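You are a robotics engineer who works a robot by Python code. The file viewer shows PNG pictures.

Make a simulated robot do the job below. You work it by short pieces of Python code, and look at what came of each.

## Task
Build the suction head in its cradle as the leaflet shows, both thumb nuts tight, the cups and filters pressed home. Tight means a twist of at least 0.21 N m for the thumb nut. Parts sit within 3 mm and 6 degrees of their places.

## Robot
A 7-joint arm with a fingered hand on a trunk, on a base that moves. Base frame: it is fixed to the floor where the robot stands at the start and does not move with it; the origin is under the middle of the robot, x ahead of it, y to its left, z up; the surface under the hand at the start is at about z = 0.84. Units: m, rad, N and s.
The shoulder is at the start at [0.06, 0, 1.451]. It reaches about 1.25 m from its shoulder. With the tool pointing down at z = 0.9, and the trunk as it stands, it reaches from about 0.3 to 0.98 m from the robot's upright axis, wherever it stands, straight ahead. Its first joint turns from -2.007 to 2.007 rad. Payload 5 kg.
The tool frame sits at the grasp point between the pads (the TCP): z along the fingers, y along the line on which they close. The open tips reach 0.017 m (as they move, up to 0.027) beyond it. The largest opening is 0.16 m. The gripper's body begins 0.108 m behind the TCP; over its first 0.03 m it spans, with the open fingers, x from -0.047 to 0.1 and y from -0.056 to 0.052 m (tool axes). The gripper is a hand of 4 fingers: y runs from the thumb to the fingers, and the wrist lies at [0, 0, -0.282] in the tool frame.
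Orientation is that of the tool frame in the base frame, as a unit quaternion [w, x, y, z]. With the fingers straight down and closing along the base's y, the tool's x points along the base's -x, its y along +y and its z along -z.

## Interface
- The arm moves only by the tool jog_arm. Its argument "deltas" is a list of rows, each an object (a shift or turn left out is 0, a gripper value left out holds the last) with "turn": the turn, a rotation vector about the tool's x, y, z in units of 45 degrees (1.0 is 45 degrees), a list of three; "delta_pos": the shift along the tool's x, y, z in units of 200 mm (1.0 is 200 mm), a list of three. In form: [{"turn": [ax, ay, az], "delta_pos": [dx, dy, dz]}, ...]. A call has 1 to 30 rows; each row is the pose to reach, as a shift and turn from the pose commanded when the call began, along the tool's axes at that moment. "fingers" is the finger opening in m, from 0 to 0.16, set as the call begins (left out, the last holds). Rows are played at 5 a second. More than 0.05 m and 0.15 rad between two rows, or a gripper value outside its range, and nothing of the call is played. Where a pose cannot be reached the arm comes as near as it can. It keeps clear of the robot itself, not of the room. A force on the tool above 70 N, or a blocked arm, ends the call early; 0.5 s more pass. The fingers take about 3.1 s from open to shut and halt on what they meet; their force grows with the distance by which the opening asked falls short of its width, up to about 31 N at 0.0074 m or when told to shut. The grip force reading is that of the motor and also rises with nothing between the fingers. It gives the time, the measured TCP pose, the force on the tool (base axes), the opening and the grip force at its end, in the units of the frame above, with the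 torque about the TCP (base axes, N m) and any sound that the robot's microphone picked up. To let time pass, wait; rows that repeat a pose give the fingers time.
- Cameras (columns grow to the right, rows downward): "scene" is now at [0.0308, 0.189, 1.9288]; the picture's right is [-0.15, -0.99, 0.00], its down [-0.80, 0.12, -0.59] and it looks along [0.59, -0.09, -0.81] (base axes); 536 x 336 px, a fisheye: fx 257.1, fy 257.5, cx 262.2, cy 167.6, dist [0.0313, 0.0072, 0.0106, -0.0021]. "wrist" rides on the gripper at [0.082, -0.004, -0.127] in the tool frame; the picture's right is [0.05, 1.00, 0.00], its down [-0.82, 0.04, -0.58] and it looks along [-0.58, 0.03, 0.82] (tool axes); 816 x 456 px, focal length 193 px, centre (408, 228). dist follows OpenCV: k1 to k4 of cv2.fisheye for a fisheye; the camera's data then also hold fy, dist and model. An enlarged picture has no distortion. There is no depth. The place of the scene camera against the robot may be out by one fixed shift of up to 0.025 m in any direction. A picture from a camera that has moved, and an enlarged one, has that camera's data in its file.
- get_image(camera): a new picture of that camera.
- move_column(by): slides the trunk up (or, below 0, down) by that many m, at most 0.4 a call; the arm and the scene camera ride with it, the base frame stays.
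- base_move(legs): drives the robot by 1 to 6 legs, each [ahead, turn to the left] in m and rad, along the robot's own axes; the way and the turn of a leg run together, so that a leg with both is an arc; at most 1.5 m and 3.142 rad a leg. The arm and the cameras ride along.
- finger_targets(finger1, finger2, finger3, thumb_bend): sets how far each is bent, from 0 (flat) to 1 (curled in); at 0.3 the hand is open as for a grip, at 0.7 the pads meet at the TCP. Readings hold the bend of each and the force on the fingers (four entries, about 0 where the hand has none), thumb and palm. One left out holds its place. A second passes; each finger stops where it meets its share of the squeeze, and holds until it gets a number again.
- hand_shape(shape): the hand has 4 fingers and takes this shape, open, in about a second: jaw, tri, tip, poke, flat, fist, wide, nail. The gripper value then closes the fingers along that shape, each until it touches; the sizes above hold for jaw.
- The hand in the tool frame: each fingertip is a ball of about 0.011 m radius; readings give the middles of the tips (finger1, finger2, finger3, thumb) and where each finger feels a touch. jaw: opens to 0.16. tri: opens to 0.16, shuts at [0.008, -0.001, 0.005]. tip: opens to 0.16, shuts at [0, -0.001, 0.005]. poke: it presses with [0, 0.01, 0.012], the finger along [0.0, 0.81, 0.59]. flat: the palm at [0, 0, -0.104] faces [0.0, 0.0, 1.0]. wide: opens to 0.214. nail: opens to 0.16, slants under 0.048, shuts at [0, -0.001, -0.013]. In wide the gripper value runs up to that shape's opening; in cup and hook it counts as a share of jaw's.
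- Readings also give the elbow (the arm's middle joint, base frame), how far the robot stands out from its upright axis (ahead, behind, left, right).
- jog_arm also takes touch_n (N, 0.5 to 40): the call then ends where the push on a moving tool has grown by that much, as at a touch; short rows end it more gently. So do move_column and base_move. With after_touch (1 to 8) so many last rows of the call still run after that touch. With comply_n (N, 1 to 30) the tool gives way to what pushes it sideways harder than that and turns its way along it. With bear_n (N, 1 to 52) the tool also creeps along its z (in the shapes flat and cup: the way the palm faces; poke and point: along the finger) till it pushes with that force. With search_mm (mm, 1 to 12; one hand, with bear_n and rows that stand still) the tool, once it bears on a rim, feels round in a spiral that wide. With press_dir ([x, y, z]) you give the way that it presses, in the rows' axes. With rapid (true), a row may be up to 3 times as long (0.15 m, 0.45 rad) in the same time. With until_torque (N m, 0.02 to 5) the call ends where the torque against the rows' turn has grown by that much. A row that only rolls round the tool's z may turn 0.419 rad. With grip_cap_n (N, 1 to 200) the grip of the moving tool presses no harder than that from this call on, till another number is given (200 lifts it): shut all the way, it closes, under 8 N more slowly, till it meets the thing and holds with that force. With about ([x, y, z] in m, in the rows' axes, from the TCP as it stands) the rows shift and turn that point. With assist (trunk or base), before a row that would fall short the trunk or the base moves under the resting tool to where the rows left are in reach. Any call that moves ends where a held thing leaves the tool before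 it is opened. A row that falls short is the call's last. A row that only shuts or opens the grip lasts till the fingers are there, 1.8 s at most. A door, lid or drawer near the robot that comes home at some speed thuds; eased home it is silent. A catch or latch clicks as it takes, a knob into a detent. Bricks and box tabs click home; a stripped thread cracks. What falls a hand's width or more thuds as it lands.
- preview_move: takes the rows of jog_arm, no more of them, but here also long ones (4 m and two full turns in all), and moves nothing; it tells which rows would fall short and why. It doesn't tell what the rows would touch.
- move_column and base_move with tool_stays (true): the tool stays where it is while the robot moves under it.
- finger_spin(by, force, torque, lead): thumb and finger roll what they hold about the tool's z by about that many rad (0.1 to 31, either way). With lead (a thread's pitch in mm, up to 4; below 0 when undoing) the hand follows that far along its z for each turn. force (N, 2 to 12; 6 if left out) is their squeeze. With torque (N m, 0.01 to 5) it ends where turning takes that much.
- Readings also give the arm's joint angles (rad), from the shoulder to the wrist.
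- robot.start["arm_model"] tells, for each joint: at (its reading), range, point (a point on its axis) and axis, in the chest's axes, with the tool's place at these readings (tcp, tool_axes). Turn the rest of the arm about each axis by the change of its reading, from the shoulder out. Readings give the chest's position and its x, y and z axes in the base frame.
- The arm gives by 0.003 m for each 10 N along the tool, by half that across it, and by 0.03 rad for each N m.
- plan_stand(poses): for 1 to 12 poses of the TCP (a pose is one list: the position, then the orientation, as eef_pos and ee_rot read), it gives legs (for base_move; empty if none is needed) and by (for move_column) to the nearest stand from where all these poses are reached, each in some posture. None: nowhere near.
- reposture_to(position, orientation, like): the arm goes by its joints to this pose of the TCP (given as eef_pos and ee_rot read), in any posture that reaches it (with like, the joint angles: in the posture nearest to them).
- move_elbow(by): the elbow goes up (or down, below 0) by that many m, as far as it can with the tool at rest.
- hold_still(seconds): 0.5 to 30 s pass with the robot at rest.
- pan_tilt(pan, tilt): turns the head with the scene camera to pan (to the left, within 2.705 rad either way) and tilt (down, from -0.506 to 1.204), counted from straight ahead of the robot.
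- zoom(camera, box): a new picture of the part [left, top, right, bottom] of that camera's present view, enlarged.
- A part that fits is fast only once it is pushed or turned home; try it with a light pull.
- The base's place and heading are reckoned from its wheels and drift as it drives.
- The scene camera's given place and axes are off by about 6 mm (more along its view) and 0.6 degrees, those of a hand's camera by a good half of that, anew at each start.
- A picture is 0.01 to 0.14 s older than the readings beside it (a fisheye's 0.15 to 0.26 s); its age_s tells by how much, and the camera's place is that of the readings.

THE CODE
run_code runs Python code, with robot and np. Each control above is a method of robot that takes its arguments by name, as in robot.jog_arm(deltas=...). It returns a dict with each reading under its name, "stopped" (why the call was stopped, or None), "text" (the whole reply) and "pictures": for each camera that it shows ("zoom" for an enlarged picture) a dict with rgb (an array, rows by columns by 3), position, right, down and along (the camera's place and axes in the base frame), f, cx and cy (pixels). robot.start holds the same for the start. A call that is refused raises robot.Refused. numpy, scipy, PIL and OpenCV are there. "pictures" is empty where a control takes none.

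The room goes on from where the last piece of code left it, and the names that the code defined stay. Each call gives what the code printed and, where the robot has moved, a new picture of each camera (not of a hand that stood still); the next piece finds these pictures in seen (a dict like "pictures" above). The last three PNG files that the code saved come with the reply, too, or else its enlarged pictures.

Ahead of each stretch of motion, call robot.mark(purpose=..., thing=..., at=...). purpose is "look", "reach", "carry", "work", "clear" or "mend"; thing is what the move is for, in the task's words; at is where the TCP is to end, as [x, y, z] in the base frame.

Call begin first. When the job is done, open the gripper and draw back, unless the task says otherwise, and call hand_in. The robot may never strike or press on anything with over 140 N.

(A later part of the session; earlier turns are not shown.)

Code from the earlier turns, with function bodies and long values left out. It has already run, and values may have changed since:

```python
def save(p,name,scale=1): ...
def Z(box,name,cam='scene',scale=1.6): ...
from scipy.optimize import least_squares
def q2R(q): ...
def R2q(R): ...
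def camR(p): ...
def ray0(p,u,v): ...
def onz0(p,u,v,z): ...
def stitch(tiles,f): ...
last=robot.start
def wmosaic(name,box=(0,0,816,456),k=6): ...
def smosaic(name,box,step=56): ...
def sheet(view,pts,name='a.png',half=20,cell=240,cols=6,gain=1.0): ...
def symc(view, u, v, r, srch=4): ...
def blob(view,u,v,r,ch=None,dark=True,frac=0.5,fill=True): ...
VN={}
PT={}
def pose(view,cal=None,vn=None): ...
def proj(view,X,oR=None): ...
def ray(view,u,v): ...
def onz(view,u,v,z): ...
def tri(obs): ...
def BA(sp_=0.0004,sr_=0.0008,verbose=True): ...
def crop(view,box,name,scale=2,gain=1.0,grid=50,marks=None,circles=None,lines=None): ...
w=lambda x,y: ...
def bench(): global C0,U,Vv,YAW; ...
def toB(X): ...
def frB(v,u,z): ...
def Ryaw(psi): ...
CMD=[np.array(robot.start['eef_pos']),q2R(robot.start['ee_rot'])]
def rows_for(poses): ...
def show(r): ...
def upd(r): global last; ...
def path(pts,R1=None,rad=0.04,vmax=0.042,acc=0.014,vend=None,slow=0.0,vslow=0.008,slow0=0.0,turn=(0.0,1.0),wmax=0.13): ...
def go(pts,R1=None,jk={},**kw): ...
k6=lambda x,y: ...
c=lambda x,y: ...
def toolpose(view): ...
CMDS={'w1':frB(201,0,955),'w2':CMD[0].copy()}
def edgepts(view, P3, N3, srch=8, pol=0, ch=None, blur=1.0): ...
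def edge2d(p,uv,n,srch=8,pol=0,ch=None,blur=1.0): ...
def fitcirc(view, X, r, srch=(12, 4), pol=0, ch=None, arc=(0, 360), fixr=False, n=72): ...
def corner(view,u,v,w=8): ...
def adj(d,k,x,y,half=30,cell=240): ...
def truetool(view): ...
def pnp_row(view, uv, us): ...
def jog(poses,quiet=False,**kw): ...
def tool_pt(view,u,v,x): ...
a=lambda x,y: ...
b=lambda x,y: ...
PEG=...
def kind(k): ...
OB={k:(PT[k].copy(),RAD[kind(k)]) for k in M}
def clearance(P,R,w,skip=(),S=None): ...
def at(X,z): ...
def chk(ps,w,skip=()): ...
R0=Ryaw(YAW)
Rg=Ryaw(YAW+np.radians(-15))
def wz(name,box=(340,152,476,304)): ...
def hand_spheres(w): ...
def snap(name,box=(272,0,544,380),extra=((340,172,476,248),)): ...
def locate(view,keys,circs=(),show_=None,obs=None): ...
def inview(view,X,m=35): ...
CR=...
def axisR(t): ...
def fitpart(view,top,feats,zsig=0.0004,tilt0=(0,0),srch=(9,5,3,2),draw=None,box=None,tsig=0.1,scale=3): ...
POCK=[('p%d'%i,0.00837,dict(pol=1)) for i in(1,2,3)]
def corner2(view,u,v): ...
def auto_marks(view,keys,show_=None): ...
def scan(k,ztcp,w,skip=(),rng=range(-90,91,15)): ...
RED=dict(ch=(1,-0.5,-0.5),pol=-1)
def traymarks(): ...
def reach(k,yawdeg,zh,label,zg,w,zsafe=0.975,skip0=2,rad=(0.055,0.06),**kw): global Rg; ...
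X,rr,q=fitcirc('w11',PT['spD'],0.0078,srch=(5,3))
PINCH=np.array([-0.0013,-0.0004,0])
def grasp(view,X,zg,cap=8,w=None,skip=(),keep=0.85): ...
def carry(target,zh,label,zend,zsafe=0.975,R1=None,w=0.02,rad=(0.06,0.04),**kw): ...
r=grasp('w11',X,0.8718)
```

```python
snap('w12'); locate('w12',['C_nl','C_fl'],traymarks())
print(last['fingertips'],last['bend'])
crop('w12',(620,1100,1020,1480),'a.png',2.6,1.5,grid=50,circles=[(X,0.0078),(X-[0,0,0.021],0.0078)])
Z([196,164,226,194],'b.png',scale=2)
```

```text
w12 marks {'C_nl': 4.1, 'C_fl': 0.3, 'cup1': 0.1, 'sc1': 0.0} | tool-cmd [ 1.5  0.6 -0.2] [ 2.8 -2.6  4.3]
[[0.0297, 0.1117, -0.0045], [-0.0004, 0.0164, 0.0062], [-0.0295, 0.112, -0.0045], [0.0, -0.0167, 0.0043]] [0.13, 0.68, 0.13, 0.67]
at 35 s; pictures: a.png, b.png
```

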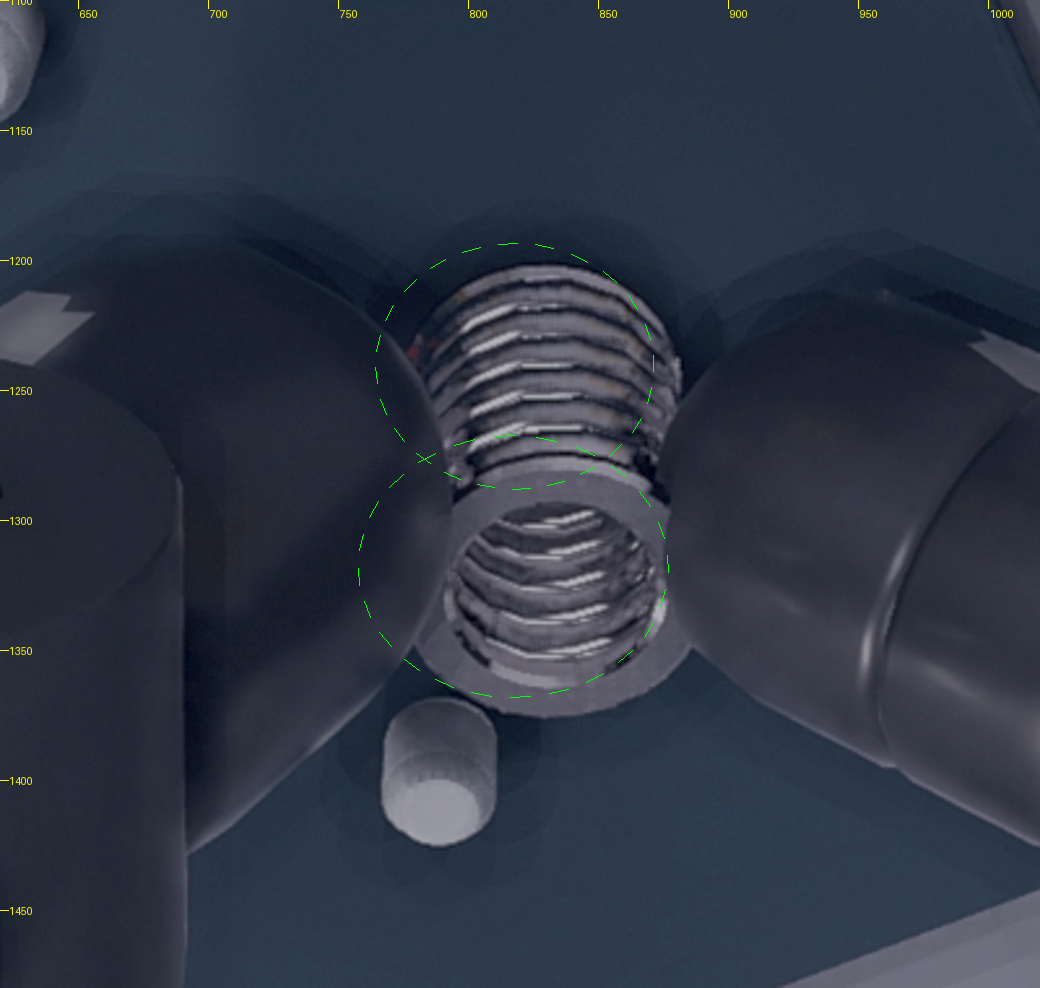

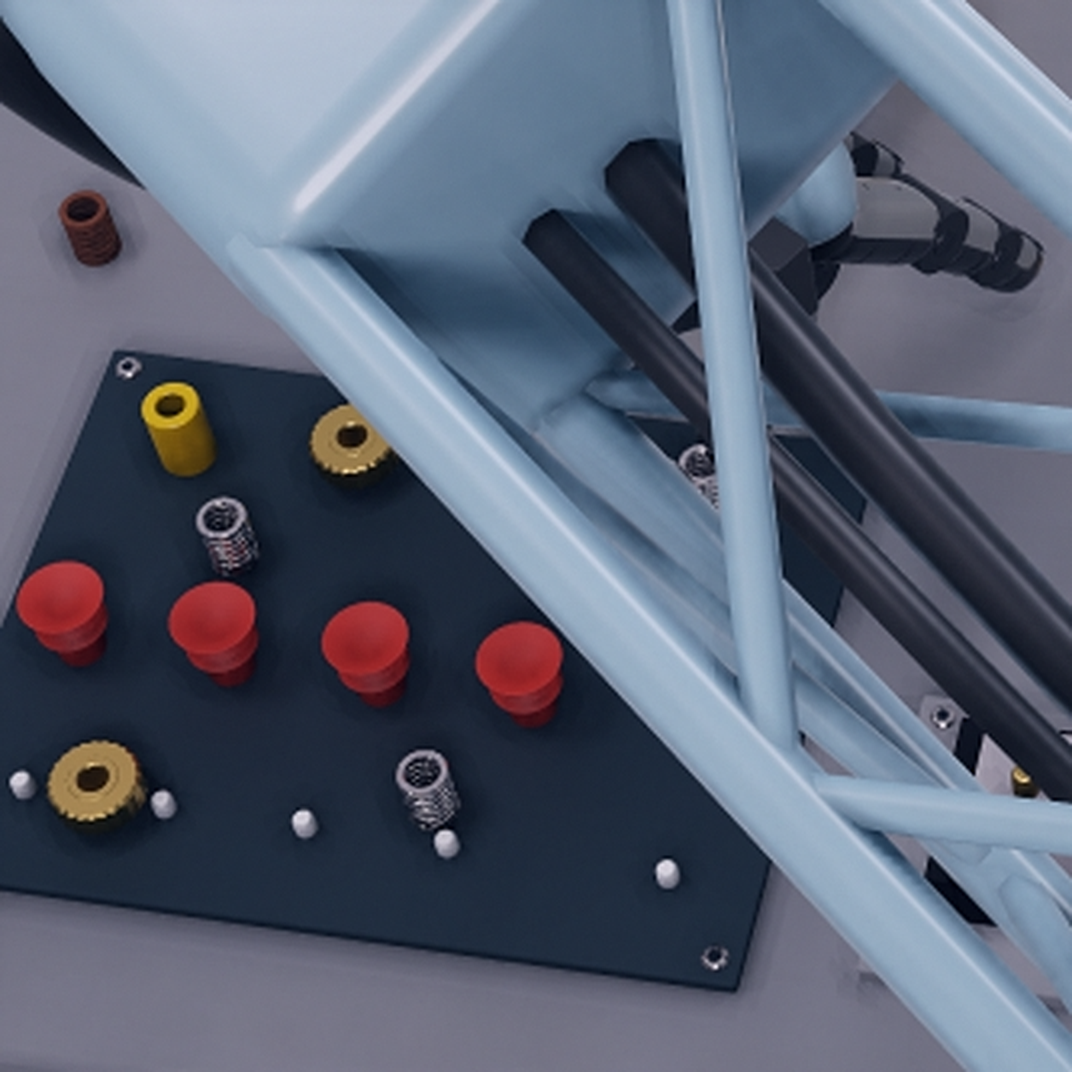

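```python
SPR2=[('c',0.0004,.0078,140,220),('c',0,.0055,-50,50),('c',.0206,.0078,-55,55)]
top,ax=fitpart('w12',onz('w12',834,1329,0.8711),SPR2,draw='b.png',srch=(3,2))
Pt,Rt=truetool('w12'); inh=Rt.T@(top-ax*0.021-Pt); print(inh)
PINCH=np.array([0.0,-0.0002,0])
carry(PT['p3']-at(R0@inh,0),0.910,'spring 2',0.903)
snap('w13'); locate('w13',CR,POCK[:2])
Pt,Rt=truetool('w13'); b0=Pt+Rt@inh
crop('w13',(690,1120,940,1400),'a.png',3.6,1.5,grid=50,circles=[(PT['p3'],0.00837),(b0,0.0078),(b0+[0,0,0.021],0.0078)]); print(toB(b0))
```

```text
top [107.2 259.3 871.2] lean of axis (away,left) deg [ 1.  -1.9] inliers 0.92
[-0.0025  0.0012  0.0213]
15 rows, clearance (np.float64(7.8), 'bar', 13)
t 39.0 stop None | B [  0.8 -14.7 909.5] cmd [ -0.6 -15.  910. ] rot err [ 2.4 -3.2  3.1] | F [0.1, -0.3, 0.4] T [-0.01, -0.02, 0.0] w 0.0103 gf 7.8 [0.0, 7.0, 0.0, 0.1, 6.9, 0.1]
    touch: [-, [-0.0014, 0.0081, 0.0061], -, [-0.0017, -0.0068, 0.0038]]
    joints allow a turn about the tool's z of: [3.84, -4.712]
w13 marks {'C_nr': 0.2, 'C_fr': 0.1, 'R_nl': 0.1, 'R_fl': 0.1, 'R_nr': 14.9, 'lab_nl': 0.2, 'lab_fl': 0.2, 'lab_nr': 8.3, 'lab_fr': 16.8, 'p1': 0.3, 'p2': 0.2} | tool-cmd [ 0.4 -0.1 -0.6] [ 4.1  1.2 -2.1]
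[  0.9 -17.5 888.1]
at 39 s; pictures: scene, wrist, b.png, a.png
```

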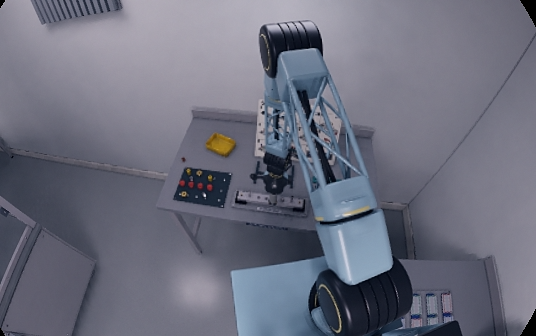

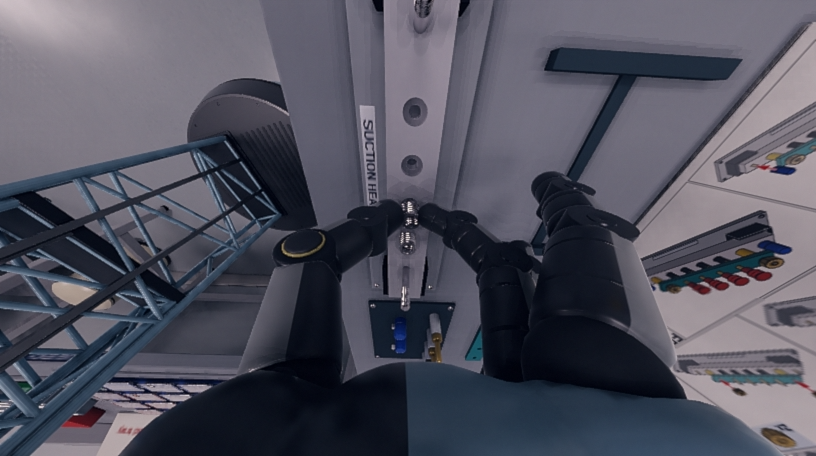

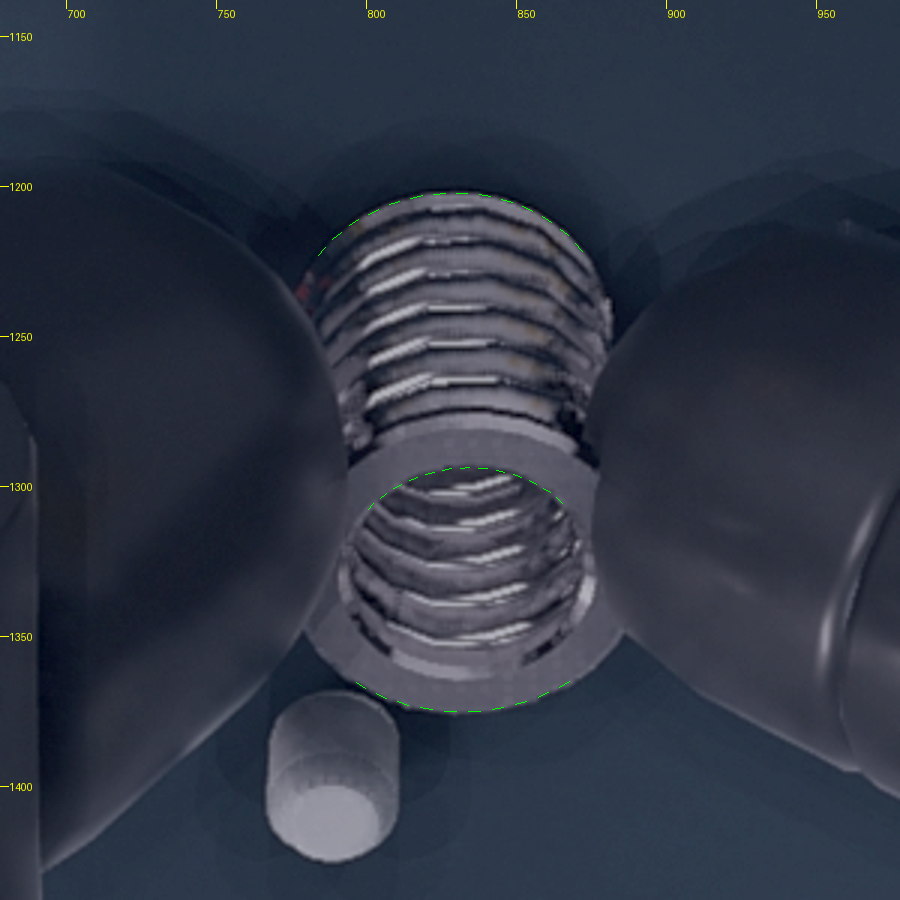

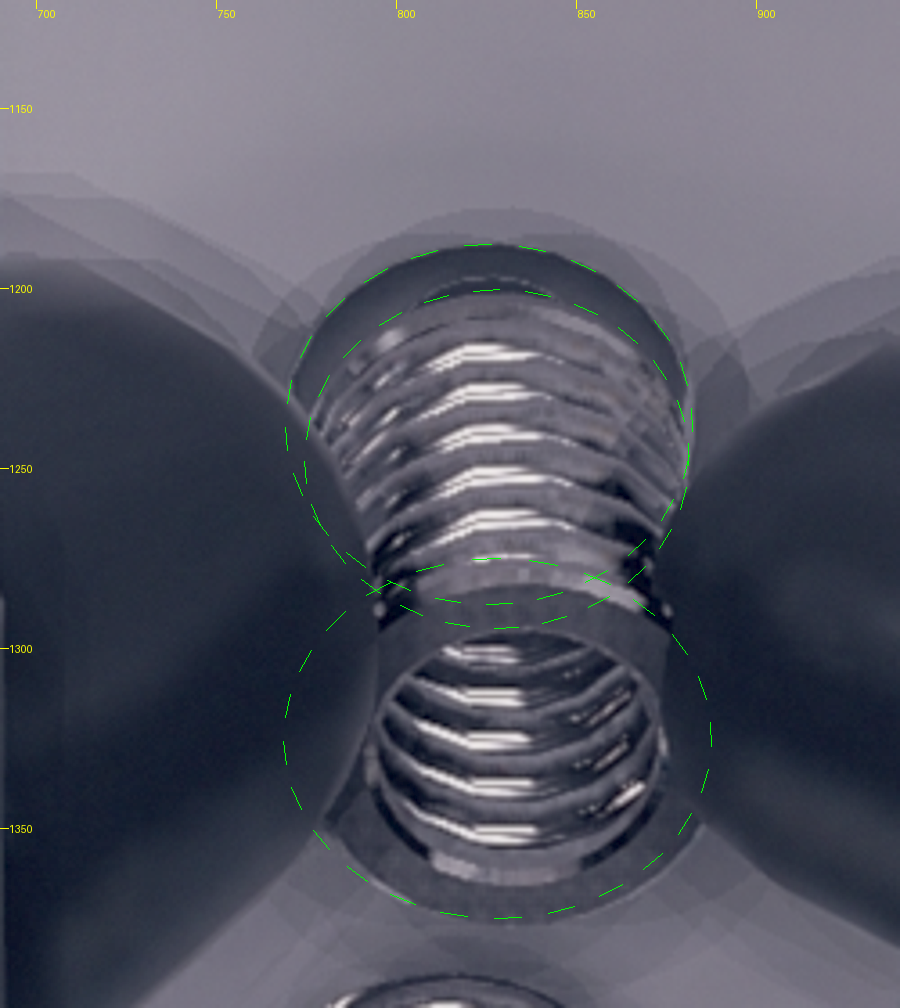

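```python
def lower(P,zend,touch=3,step=0.0022):
    z0=CMD[0][2]; n=max(2,int(np.ceil((z0-zend)/step))); R=CMD[1]
    zs=np.r_[z0-0.0008,np.linspace(z0-0.0008,zend,n+1)[1:]]
    return jog([(at(P,z),R) for z in zs],touch_n=touch)
def release(label,w):
    robot.mark(purpose='clear',thing=label,at=CMD[0].tolist())
    return jog([(CMD[0],CMD[1])],fingers=w,quiet=True)
r=lower(CMD[0]-Vv*0.0001,0.9032)
assert not r['stopped']
release('spring 2',0.03); OB['sp_p3']=(at(PT['p3'],0.9013),0.008)
snap('w14'); locate('w14',CR,POCK[:2])
crop('w14',(640,1120,990,1500),'a.png',2.4,1.5,grid=50,circles=[(PT['p3'],0.00837),(at(PT['p3'],0.9011),0.0078)])
X,rr,q=fitcirc('w14',at(PT['p3'],0.9011),0.0078,srch=(4,3)); print(toB(X),rr,q)
if q>0.4 and np.linalg.norm((X-PT['p3'])[:2])<0.001:
    reach('spB',-90,0.897,'spring 3',0.872,0.03)
    snap('w15'); locate('w15',CR,traymarks())
    X,rr,q=fitcirc('w15',PT['spB'],0.0078,srch=(5,3)); print(toB(X),toB(PT['spB']),rr,q)
    crop('w15',(300,700,1300,1700),'b.png',1.0,1.4,grid=100,circles=[(PT['spB'],0.0078)],marks=PEG)
```

```text
t 40.4 stop None | B [  1.  -16.3 902.5] cmd [ -0.7 -15.  903.2] rot err [ 4.  -2.   1.5] | F [0.6, -0.9, -0.2] T [-0.01, 0.01, -0.01] w 0.0103 gf 8.0 [0.1, 7.0, 0.0, 0.1, 7.0, 0.0]
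    touch: [-, [-0.0024, 0.0074, 0.0064], -, [-0.0018, -0.0071, 0.0042]]
    joints allow a turn about the tool's z of: [3.84, -4.712]
w14 marks {'C_nr': 0.1, 'C_fr': 0.1, 'R_nl': 0.1, 'R_fl': 0.1, 'lab_nl': 0.1, 'lab_fl': 0.2, 'lab_nr': 13.2, 'lab_fr': 13.5, 'p1': 0.2, 'p2': 0.1} | tool-cmd [0.6 0.2 0.2] [ 3.8 -2.   1.8]
[  0.7 -17.9 901.1] 0.00744063267651739 0.7916666666666666
19 rows, clearance (np.float64(11.4), 'spB', 16)
t 46.6 stop None | B [-12.1 315.4 895.5] cmd [-13.4 316.1 897. ] rot err [ 3.7 -2.6  2.6] | F [0.5, 0.2, 0.5] T [0.01, 0.04, -0.01] w 0.0308 gf 0.2 [0.0, 0.0, 0.1, 0.0, 0.0, 0.0]
    joints allow a turn about the tool's z of: [1.396, -6.109]
w15 marks {'L_nr': 23.9, 'cup1': 0.2, 'cup2': 0.6, 'cup3': 0.3, 'sc1': 3.6, 'n1': 0.1} | tool-cmd [ 1.4  1.9 -1.2] [ 2.1 -1.2  2.4]
[-13.4 316.  871. ] [-13.4 316.1 871. ] 0.007715939585573897 0.8472222222222222
at 47 s; pictures: scene, wrist, a.png, b.png
```

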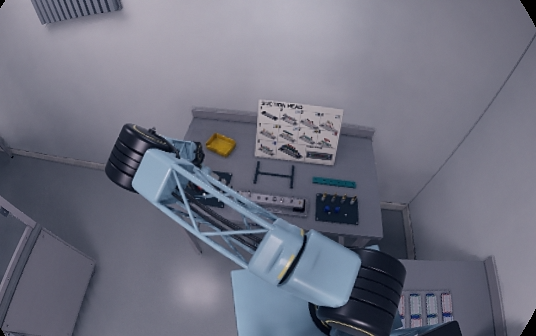

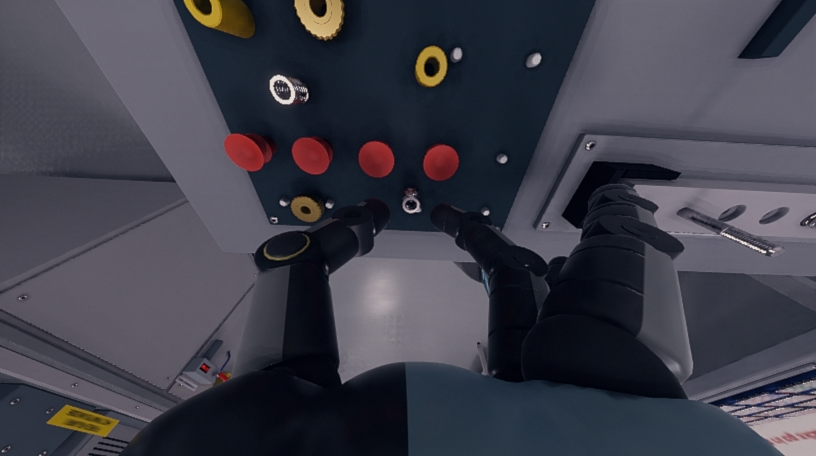

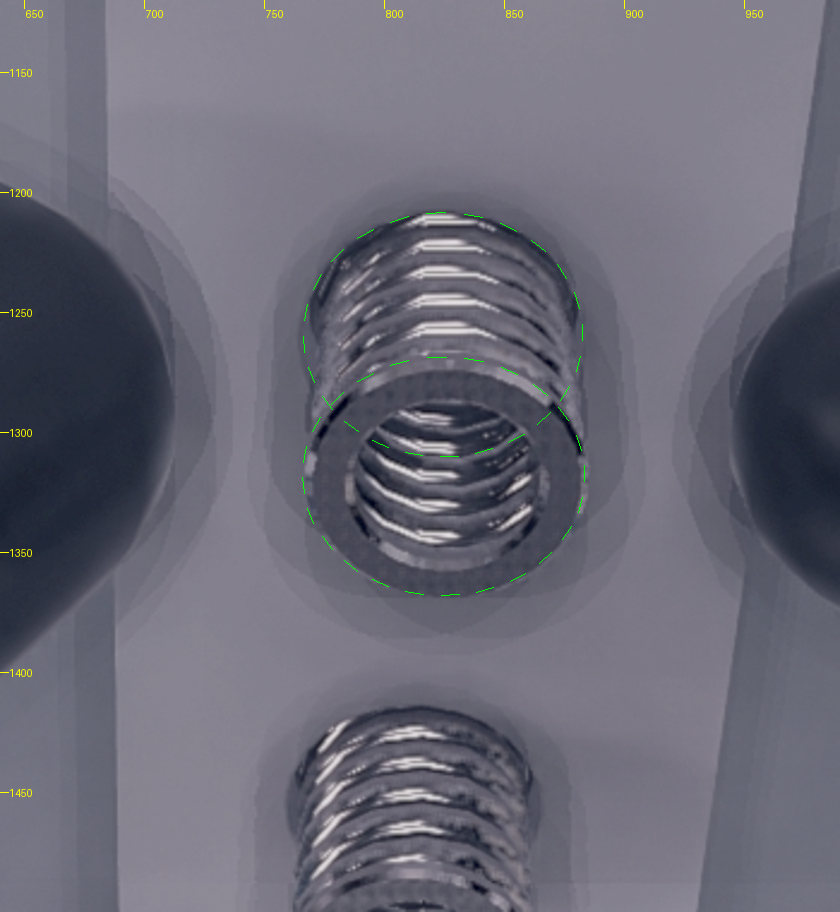

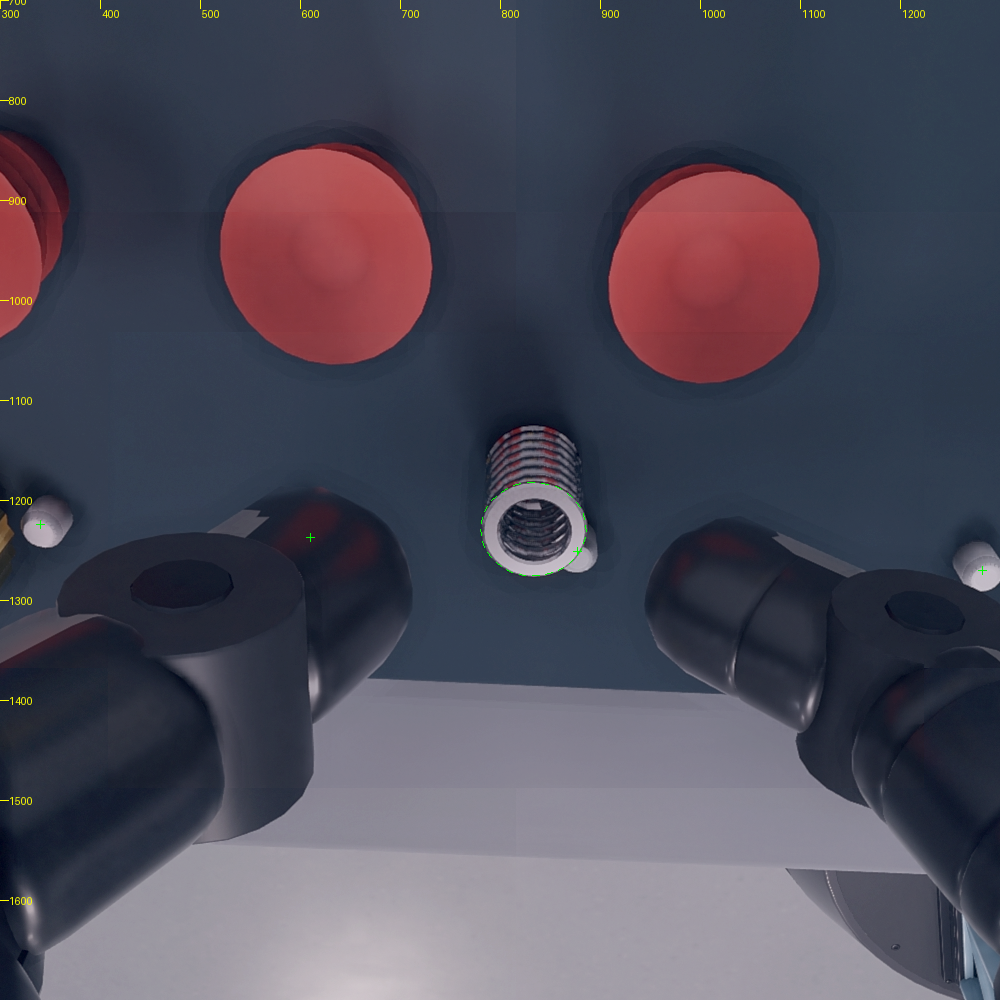

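```python
r=grasp('w15',X,0.8722); OB.pop('spB'); print(r['fingertips'])
snap('w16'); locate('w16',['L_nl','L_nr'],traymarks())
crop('w16',(620,1100,1020,1480),'a.png',2.6,1.5,grid=50,circles=[(X,0.0078),(X-[0,0,0.021],0.0078)])
```

```text
grasp shift [-1.1 -1.9  0. ]
t 49.8 stop None | B [-13.4 312.7 872.2] cmd [-14.5 314.2 872.2] rot err [ 3.7 -2.6  2.6] | F [0.3, -0.1, -0.1] T [-0.02, 0.02, -0.01] w 0.0129 gf 7.7 [0.1, 6.3, 0.0, 0.0, 6.2, 0.0]
    mean force: [0.08, -0.03, 0.15]
    touch: [-, [0.0006, 0.0058, 0.0057], -, [-0.0009, -0.0096, 0.0041]]
    joints allow a turn about the tool's z of: [1.396, -6.109]
[[0.0304, 0.1133, -0.0058], [0.0, 0.0135, 0.0056], [-0.0304, 0.1138, -0.0058], [-0.0005, -0.0186, 0.0037]]
w16 marks {'L_nr': 0.7, 'cup1': 0.5, 'cup2': 0.5, 'cup3': 0.3, 'sc1': 17.0, 'n1': 0.3} | tool-cmd [ 1.8  2.1 -0.1] [ 1.3 -2.   3.1]
at 50 s; pictures: scene, wrist, a.png
```

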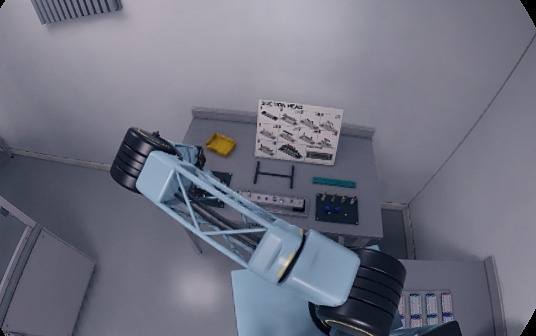

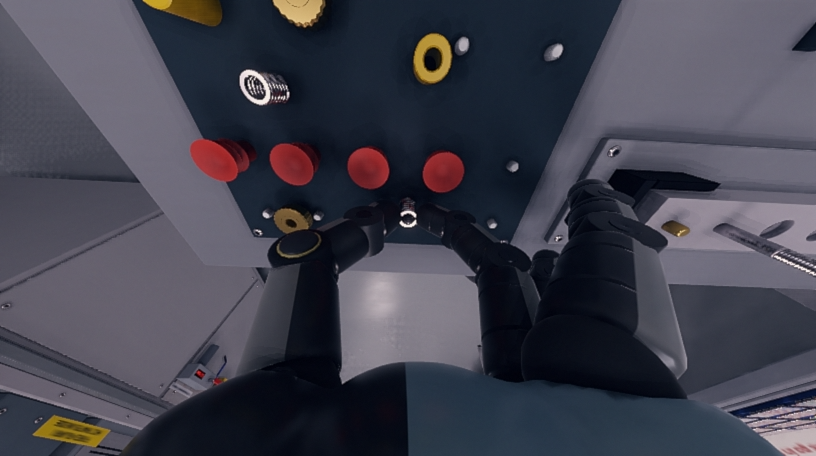

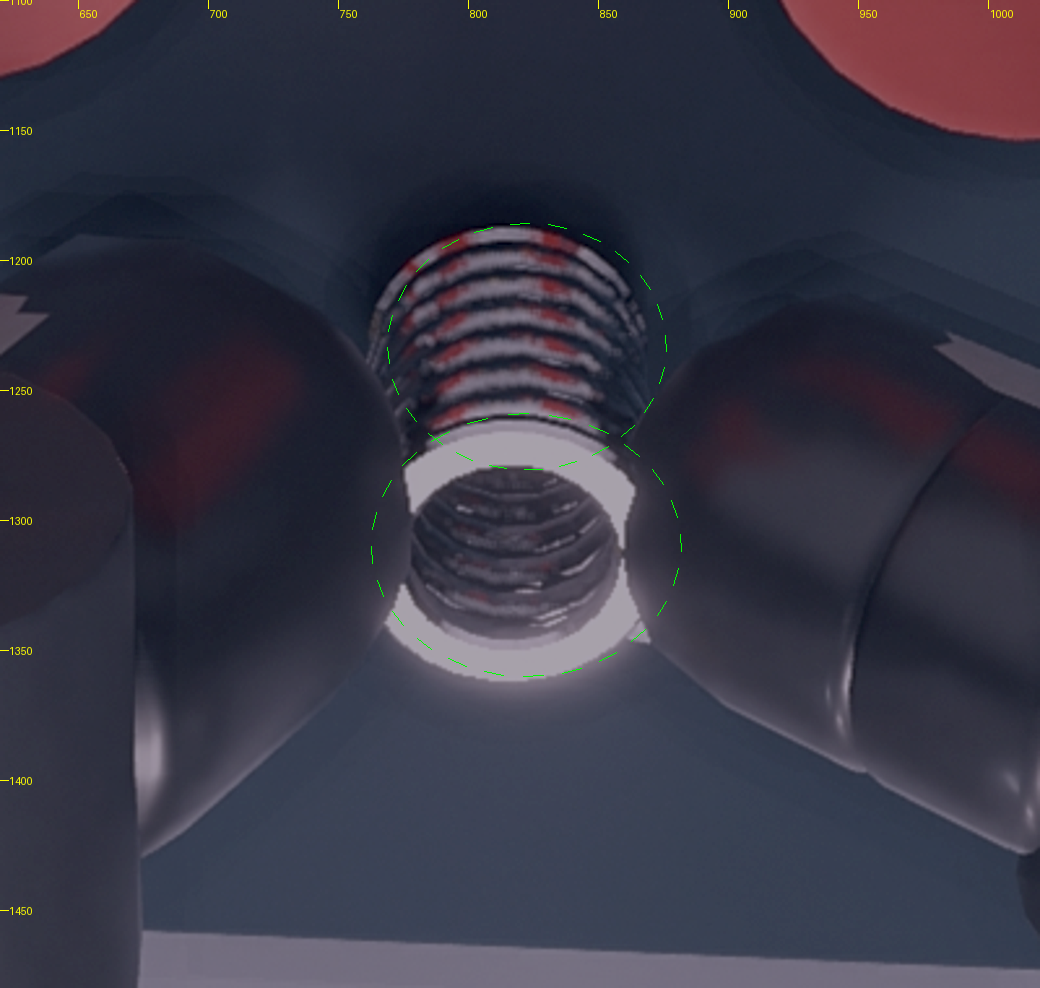

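```python
top,ax=fitpart('w16',onz('w16',817,1313,0.8711),SPR2,draw='b.png',srch=(3,2))
Pt,Rt=truetool('w16'); inh=Rt.T@(top-ax*0.021-Pt); inht=Rt.T@(top-Pt); print(inh)
carry(PT['p2']-at(R0@inh,0)-Vv*0.0004,0.910,'spring 3',0.903)
def hover_check(name,tgt,marks,rb,rt,rtgt,box=(690,1120,940,1400),fn='a.png'):
    snap(name); locate(name,CR,marks)
    Pt,Rt=truetool(name); b0=Pt+Rt@inh; t0=Pt+Rt@inht
    crop(name,box,fn,900/(box[2]-box[0]),1.5,grid=50,circles=[(tgt,rtgt),(b0,rb),(t0,rt)]); print('foot',toB(b0),'target',toB(tgt)); return b0,t0
b0,t0=hover_check('w17',PT['p2'],POCK[:1],.0078,.0078,.00837)
```

```text
top [-13.7 316.9 871.4] lean of axis (away,left) deg [-1.4 -0.9] inliers 1.00
[-0.0005 -0.0008  0.0217]
20 rows, clearance (np.float64(7.8), 'bar', 18)
t 54.5 stop None | B [  2.1  18.  910.7] cmd [  1.  19. 910.] rot err [-4.4 -0.8  0.3] | F [0.1, -0.1, 0.2] T [-0.01, 0.0, -0.02] w 0.0129 gf 8.1 [0.0, 6.1, 0.1, 0.0, 5.9, 0.1]
    touch: [-, [0.0007, 0.0061, 0.0045], -, [-0.0011, -0.0086, 0.004]]
    joints allow a turn about the tool's z of: [3.84, -4.712]
w17 marks {'C_nr': 0.1, 'C_fr': 0.2, 'R_nl': 0.3, 'R_fl': 0.2, 'lab_nl': 0.2, 'lab_fl': 0.3, 'lab_nr': 13.5, 'lab_fr': 40.7, 'p1': 0.1} | tool-cmd [ 0.3  0.5 -0.1] [ 1.1  4.3 -0.9]
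foot [  0.3  18.9 888.2] target [  0.6  18.5 885.3]
at 54 s; pictures: scene, wrist, b.png, a.png
```

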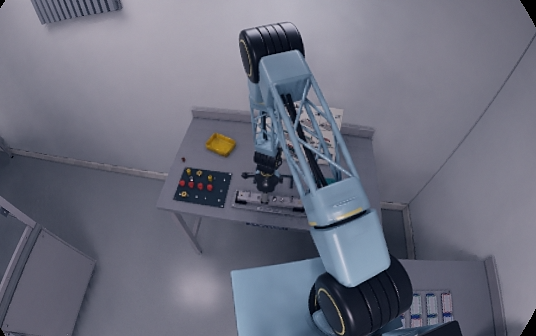

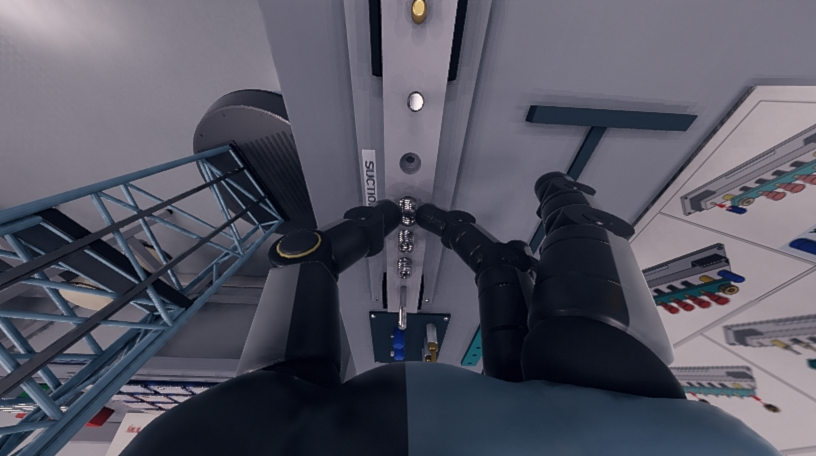

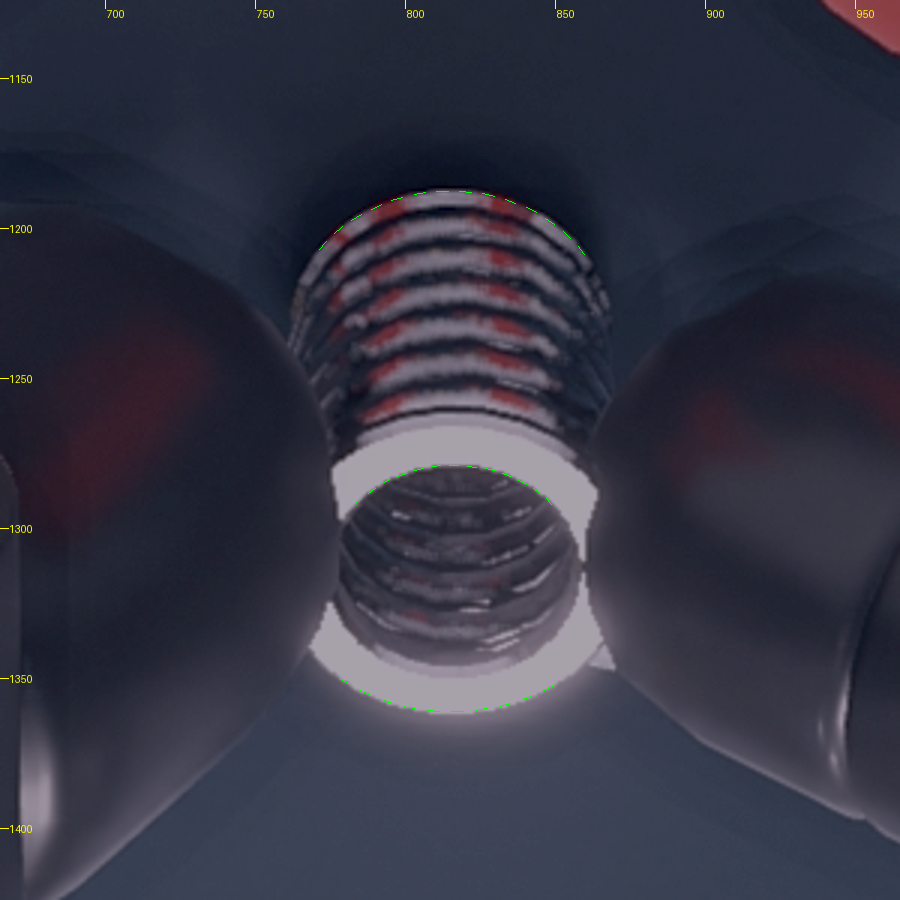

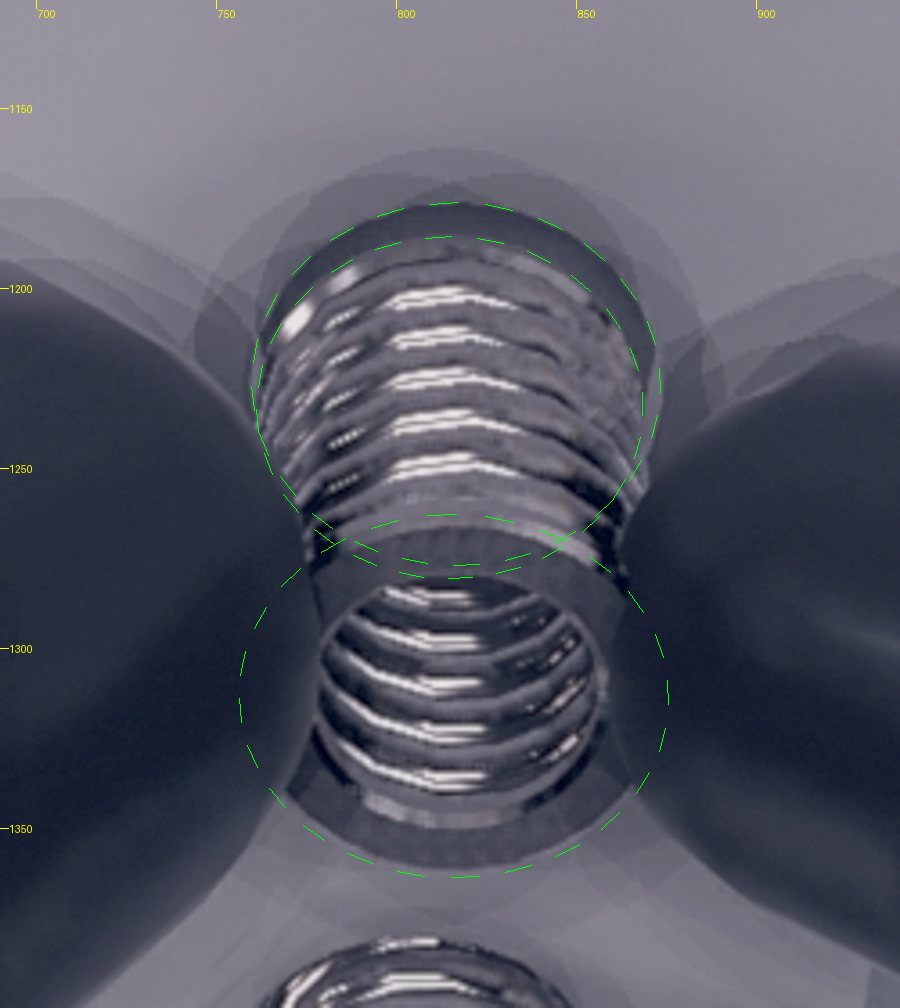

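```python
def seated(name,X,r_,marks,fn='a.png',box=(640,1120,990,1500),**kw):
    snap(name); locate(name,CR,marks)
    Y,rr,q=fitcirc(name,X,r_,**dict(dict(srch=(4,3)),**kw)); print('seated?',toB(Y),toB(X),round(rr*1000,2),q)
    crop(name,box,fn,2.2,1.5,grid=50,circles=[(X,r_)]); return q>0.4 and np.linalg.norm((Y-X)[:2])<0.0012
r=lower(CMD[0]+at(PT['p2']-b0,0),0.9034)
assert not r['stopped']
release('spring 3',0.03); OB['sp_p2']=(at(PT['p2'],0.9013),0.008)
if seated('w18',at(PT['p2'],0.9011),0.0078,POCK[:1]):
    reach('spC',85,0.897,'spring 4',0.872,0.03)
    snap('w19'); locate('w19',CR,traymarks())
    X,rr,q=fitcirc('w19',PT['spC'],0.0078,srch=(7,3)); print(toB(X),toB(PT['spC']),rr,q)
    crop('w19',(300,700,1300,1700),'b.png',1.0,1.4,grid=100,circles=[(X,0.0078)],marks=PEG)
```

```text
t 55.9 stop None | B [  2.5  17.3 904.5] cmd [  1.2  18.5 903.4] rot err [-4.4 -0.8  0.3] | F [-0.1, -0.3, -0.3] T [0.04, 0.01, -0.03] w 0.0129 gf 8.2 [0.1, 6.0, 0.1, 0.1, 6.0, 0.1]
    touch: [-, [0.0008, 0.0065, 0.0052], -, [-0.0009, -0.0084, 0.0036]]
    joints allow a turn about the tool's z of: [3.84, -4.712]
w18 marks {'C_nr': 0.1, 'C_fr': 0.1, 'R_nl': 0.0, 'R_fl': 0.1, 'lab_nl': 0.2, 'lab_fl': 0.3, 'lab_nr': 13.2, 'lab_fr': 22.8, 'p1': 0.3} | tool-cmd [ 0.7 -0.   0.6] [-0.3 -0.8 -0.6]
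seated? [  1.4  18.2 901.1] [  0.6  18.5 901.1] 7.45 0.75
19 rows, clearance (np.float64(11.5), 'spC', 16)
t 62.5 stop None | B [ 66.8 403.3 896.8] cmd [ 65.1 403.6 897. ] rot err [-0.4 -2.  -1.5] | F [0.1, 0.6, 0.2] T [-0.02, -0.02, 0.0] w 0.0311 gf 0.1 [0.0, 0.0, 0.0, 0.0, 0.1, 0.0]
    joints allow a turn about the tool's z of: [4.189, -2.793]
w19 marks {'L_nl': 0.1, 'L_fl': 17.3, 'cup2': 0.2, 'cup3': 10.2} | tool-cmd [3.1 2.2 2.3] [ 0.9 12.3  9.8]
[ 64.3 404.9 870.9] [ 65.1 403.6 870.9] 0.007817834252577583 0.9444444444444444
at 62 s; pictures: scene, wrist, a.png, b.png
```

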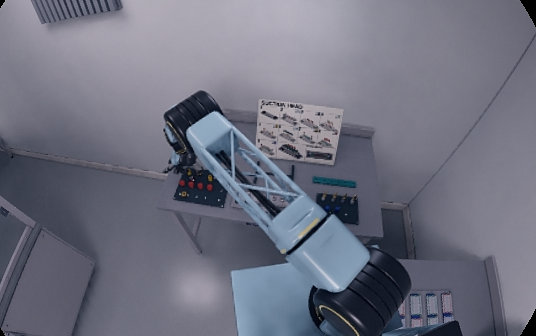

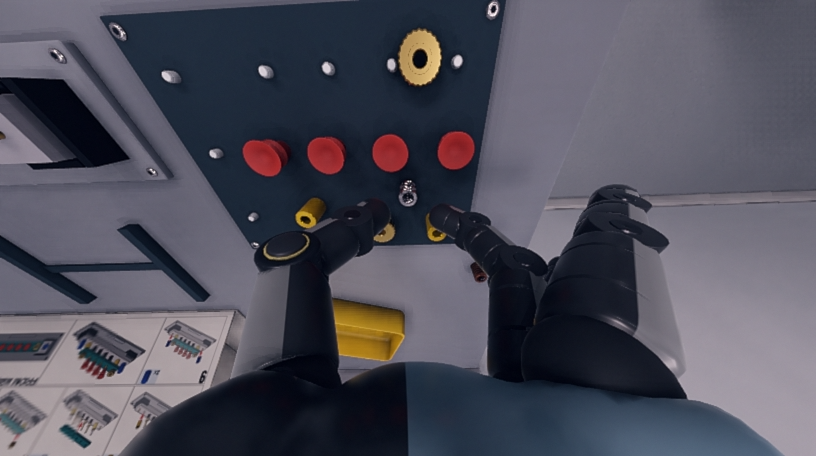

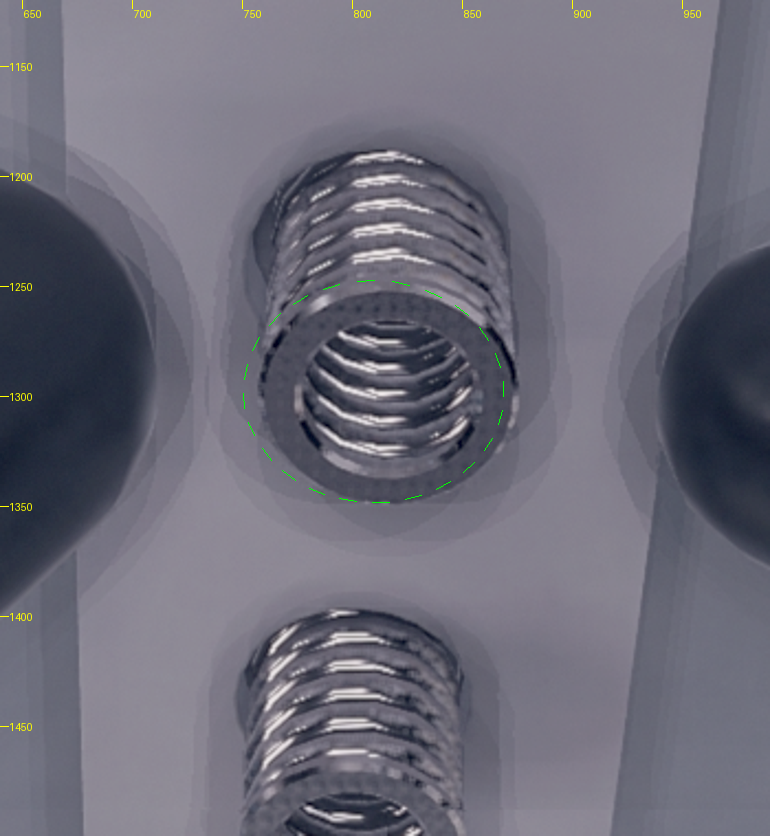

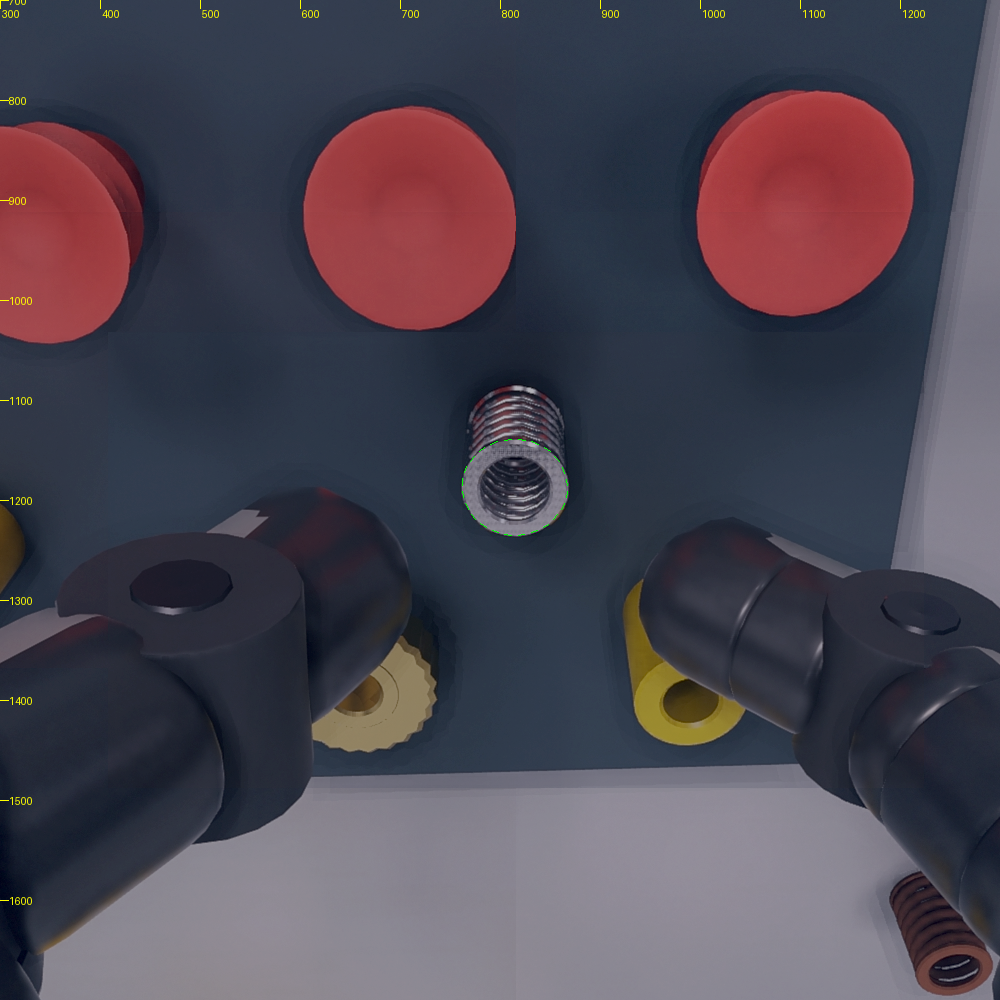

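```python
snap('w19',box=(0,0,544,380)); VN.pop('w19')
def guess(view,k,uv):  # shift the view so that k lands on uv
    s=least_squares(lambda x:np.r_[(proj(view,[PT[a] for a in k],pose(view,None,x))-np.array(uv)).ravel(),x[:3]/0.002,x[3:]/0.003],np.zeros(6),x_scale=1e-3); VN[view]=s.x
guess('w19',['cup3','cup4','sc2'],[(709+1632,918),(1104+1632,903),(991+1632,1400)])
ks=['L_nl','L_nr','L_fr','C_nl','C_fl']
ob=auto_marks('w19',ks,'a.png')
for k,r_,kw in traymarks():
    X,rr,q=fitcirc('w19',PT[k],r_,**dict(dict(srch=(16,5,3)),**kw)); print(k,toB(X),toB(PT[k]),round(rr*1000,2),q)
    if q>0.75: ob[k]=tuple(proj('w19',X))
print(ob.keys())
crop('w19',(0,0,3264,2280),'b.png',0.5,1.4,grid=200,marks=[PT[k] for k in ks]+[PT[k] for k,_,_ in traymarks()])
```

```text
cup1 [ 26.7 296.7 877.4] [ 26.  296.1 877.4] 12.94 1.0
cup2 [ 26.7 344.5 877.5] [ 26.  344.2 877.5] 12.94 0.984375
cup3 [ 26.6 392.3 877.4] [ 25.9 392.3 877.4] 12.96 0.9027777777777778
cup4 [ 26.6 440.  877.5] [ 25.8 439.9 877.5] 12.92 0.9545454545454546
sc1 [ 81.3 310.3 876.6] [ 81.  309.7 876.6] 4.41 1.0
sc2 [100.9 430.1 876.5] [100.7 430.1 876.5] 4.4 0.9193548387096774
n1 [-26.8 414.6 865.1] [-27.3 414.5 865.1] 4.72 0.7222222222222222
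n2 [105.5 375.3 865.3] [105.3 374.5 865.3] 4.29 0.6578947368421053
dict_keys(['L_nl', 'L_nr', 'L_fr', 'C_nl', 'C_fl', 'cup1', 'cup2', 'cup3', 'cup4', 'sc1', 'sc2'])
at 62 s; pictures: a.png, b.png
```

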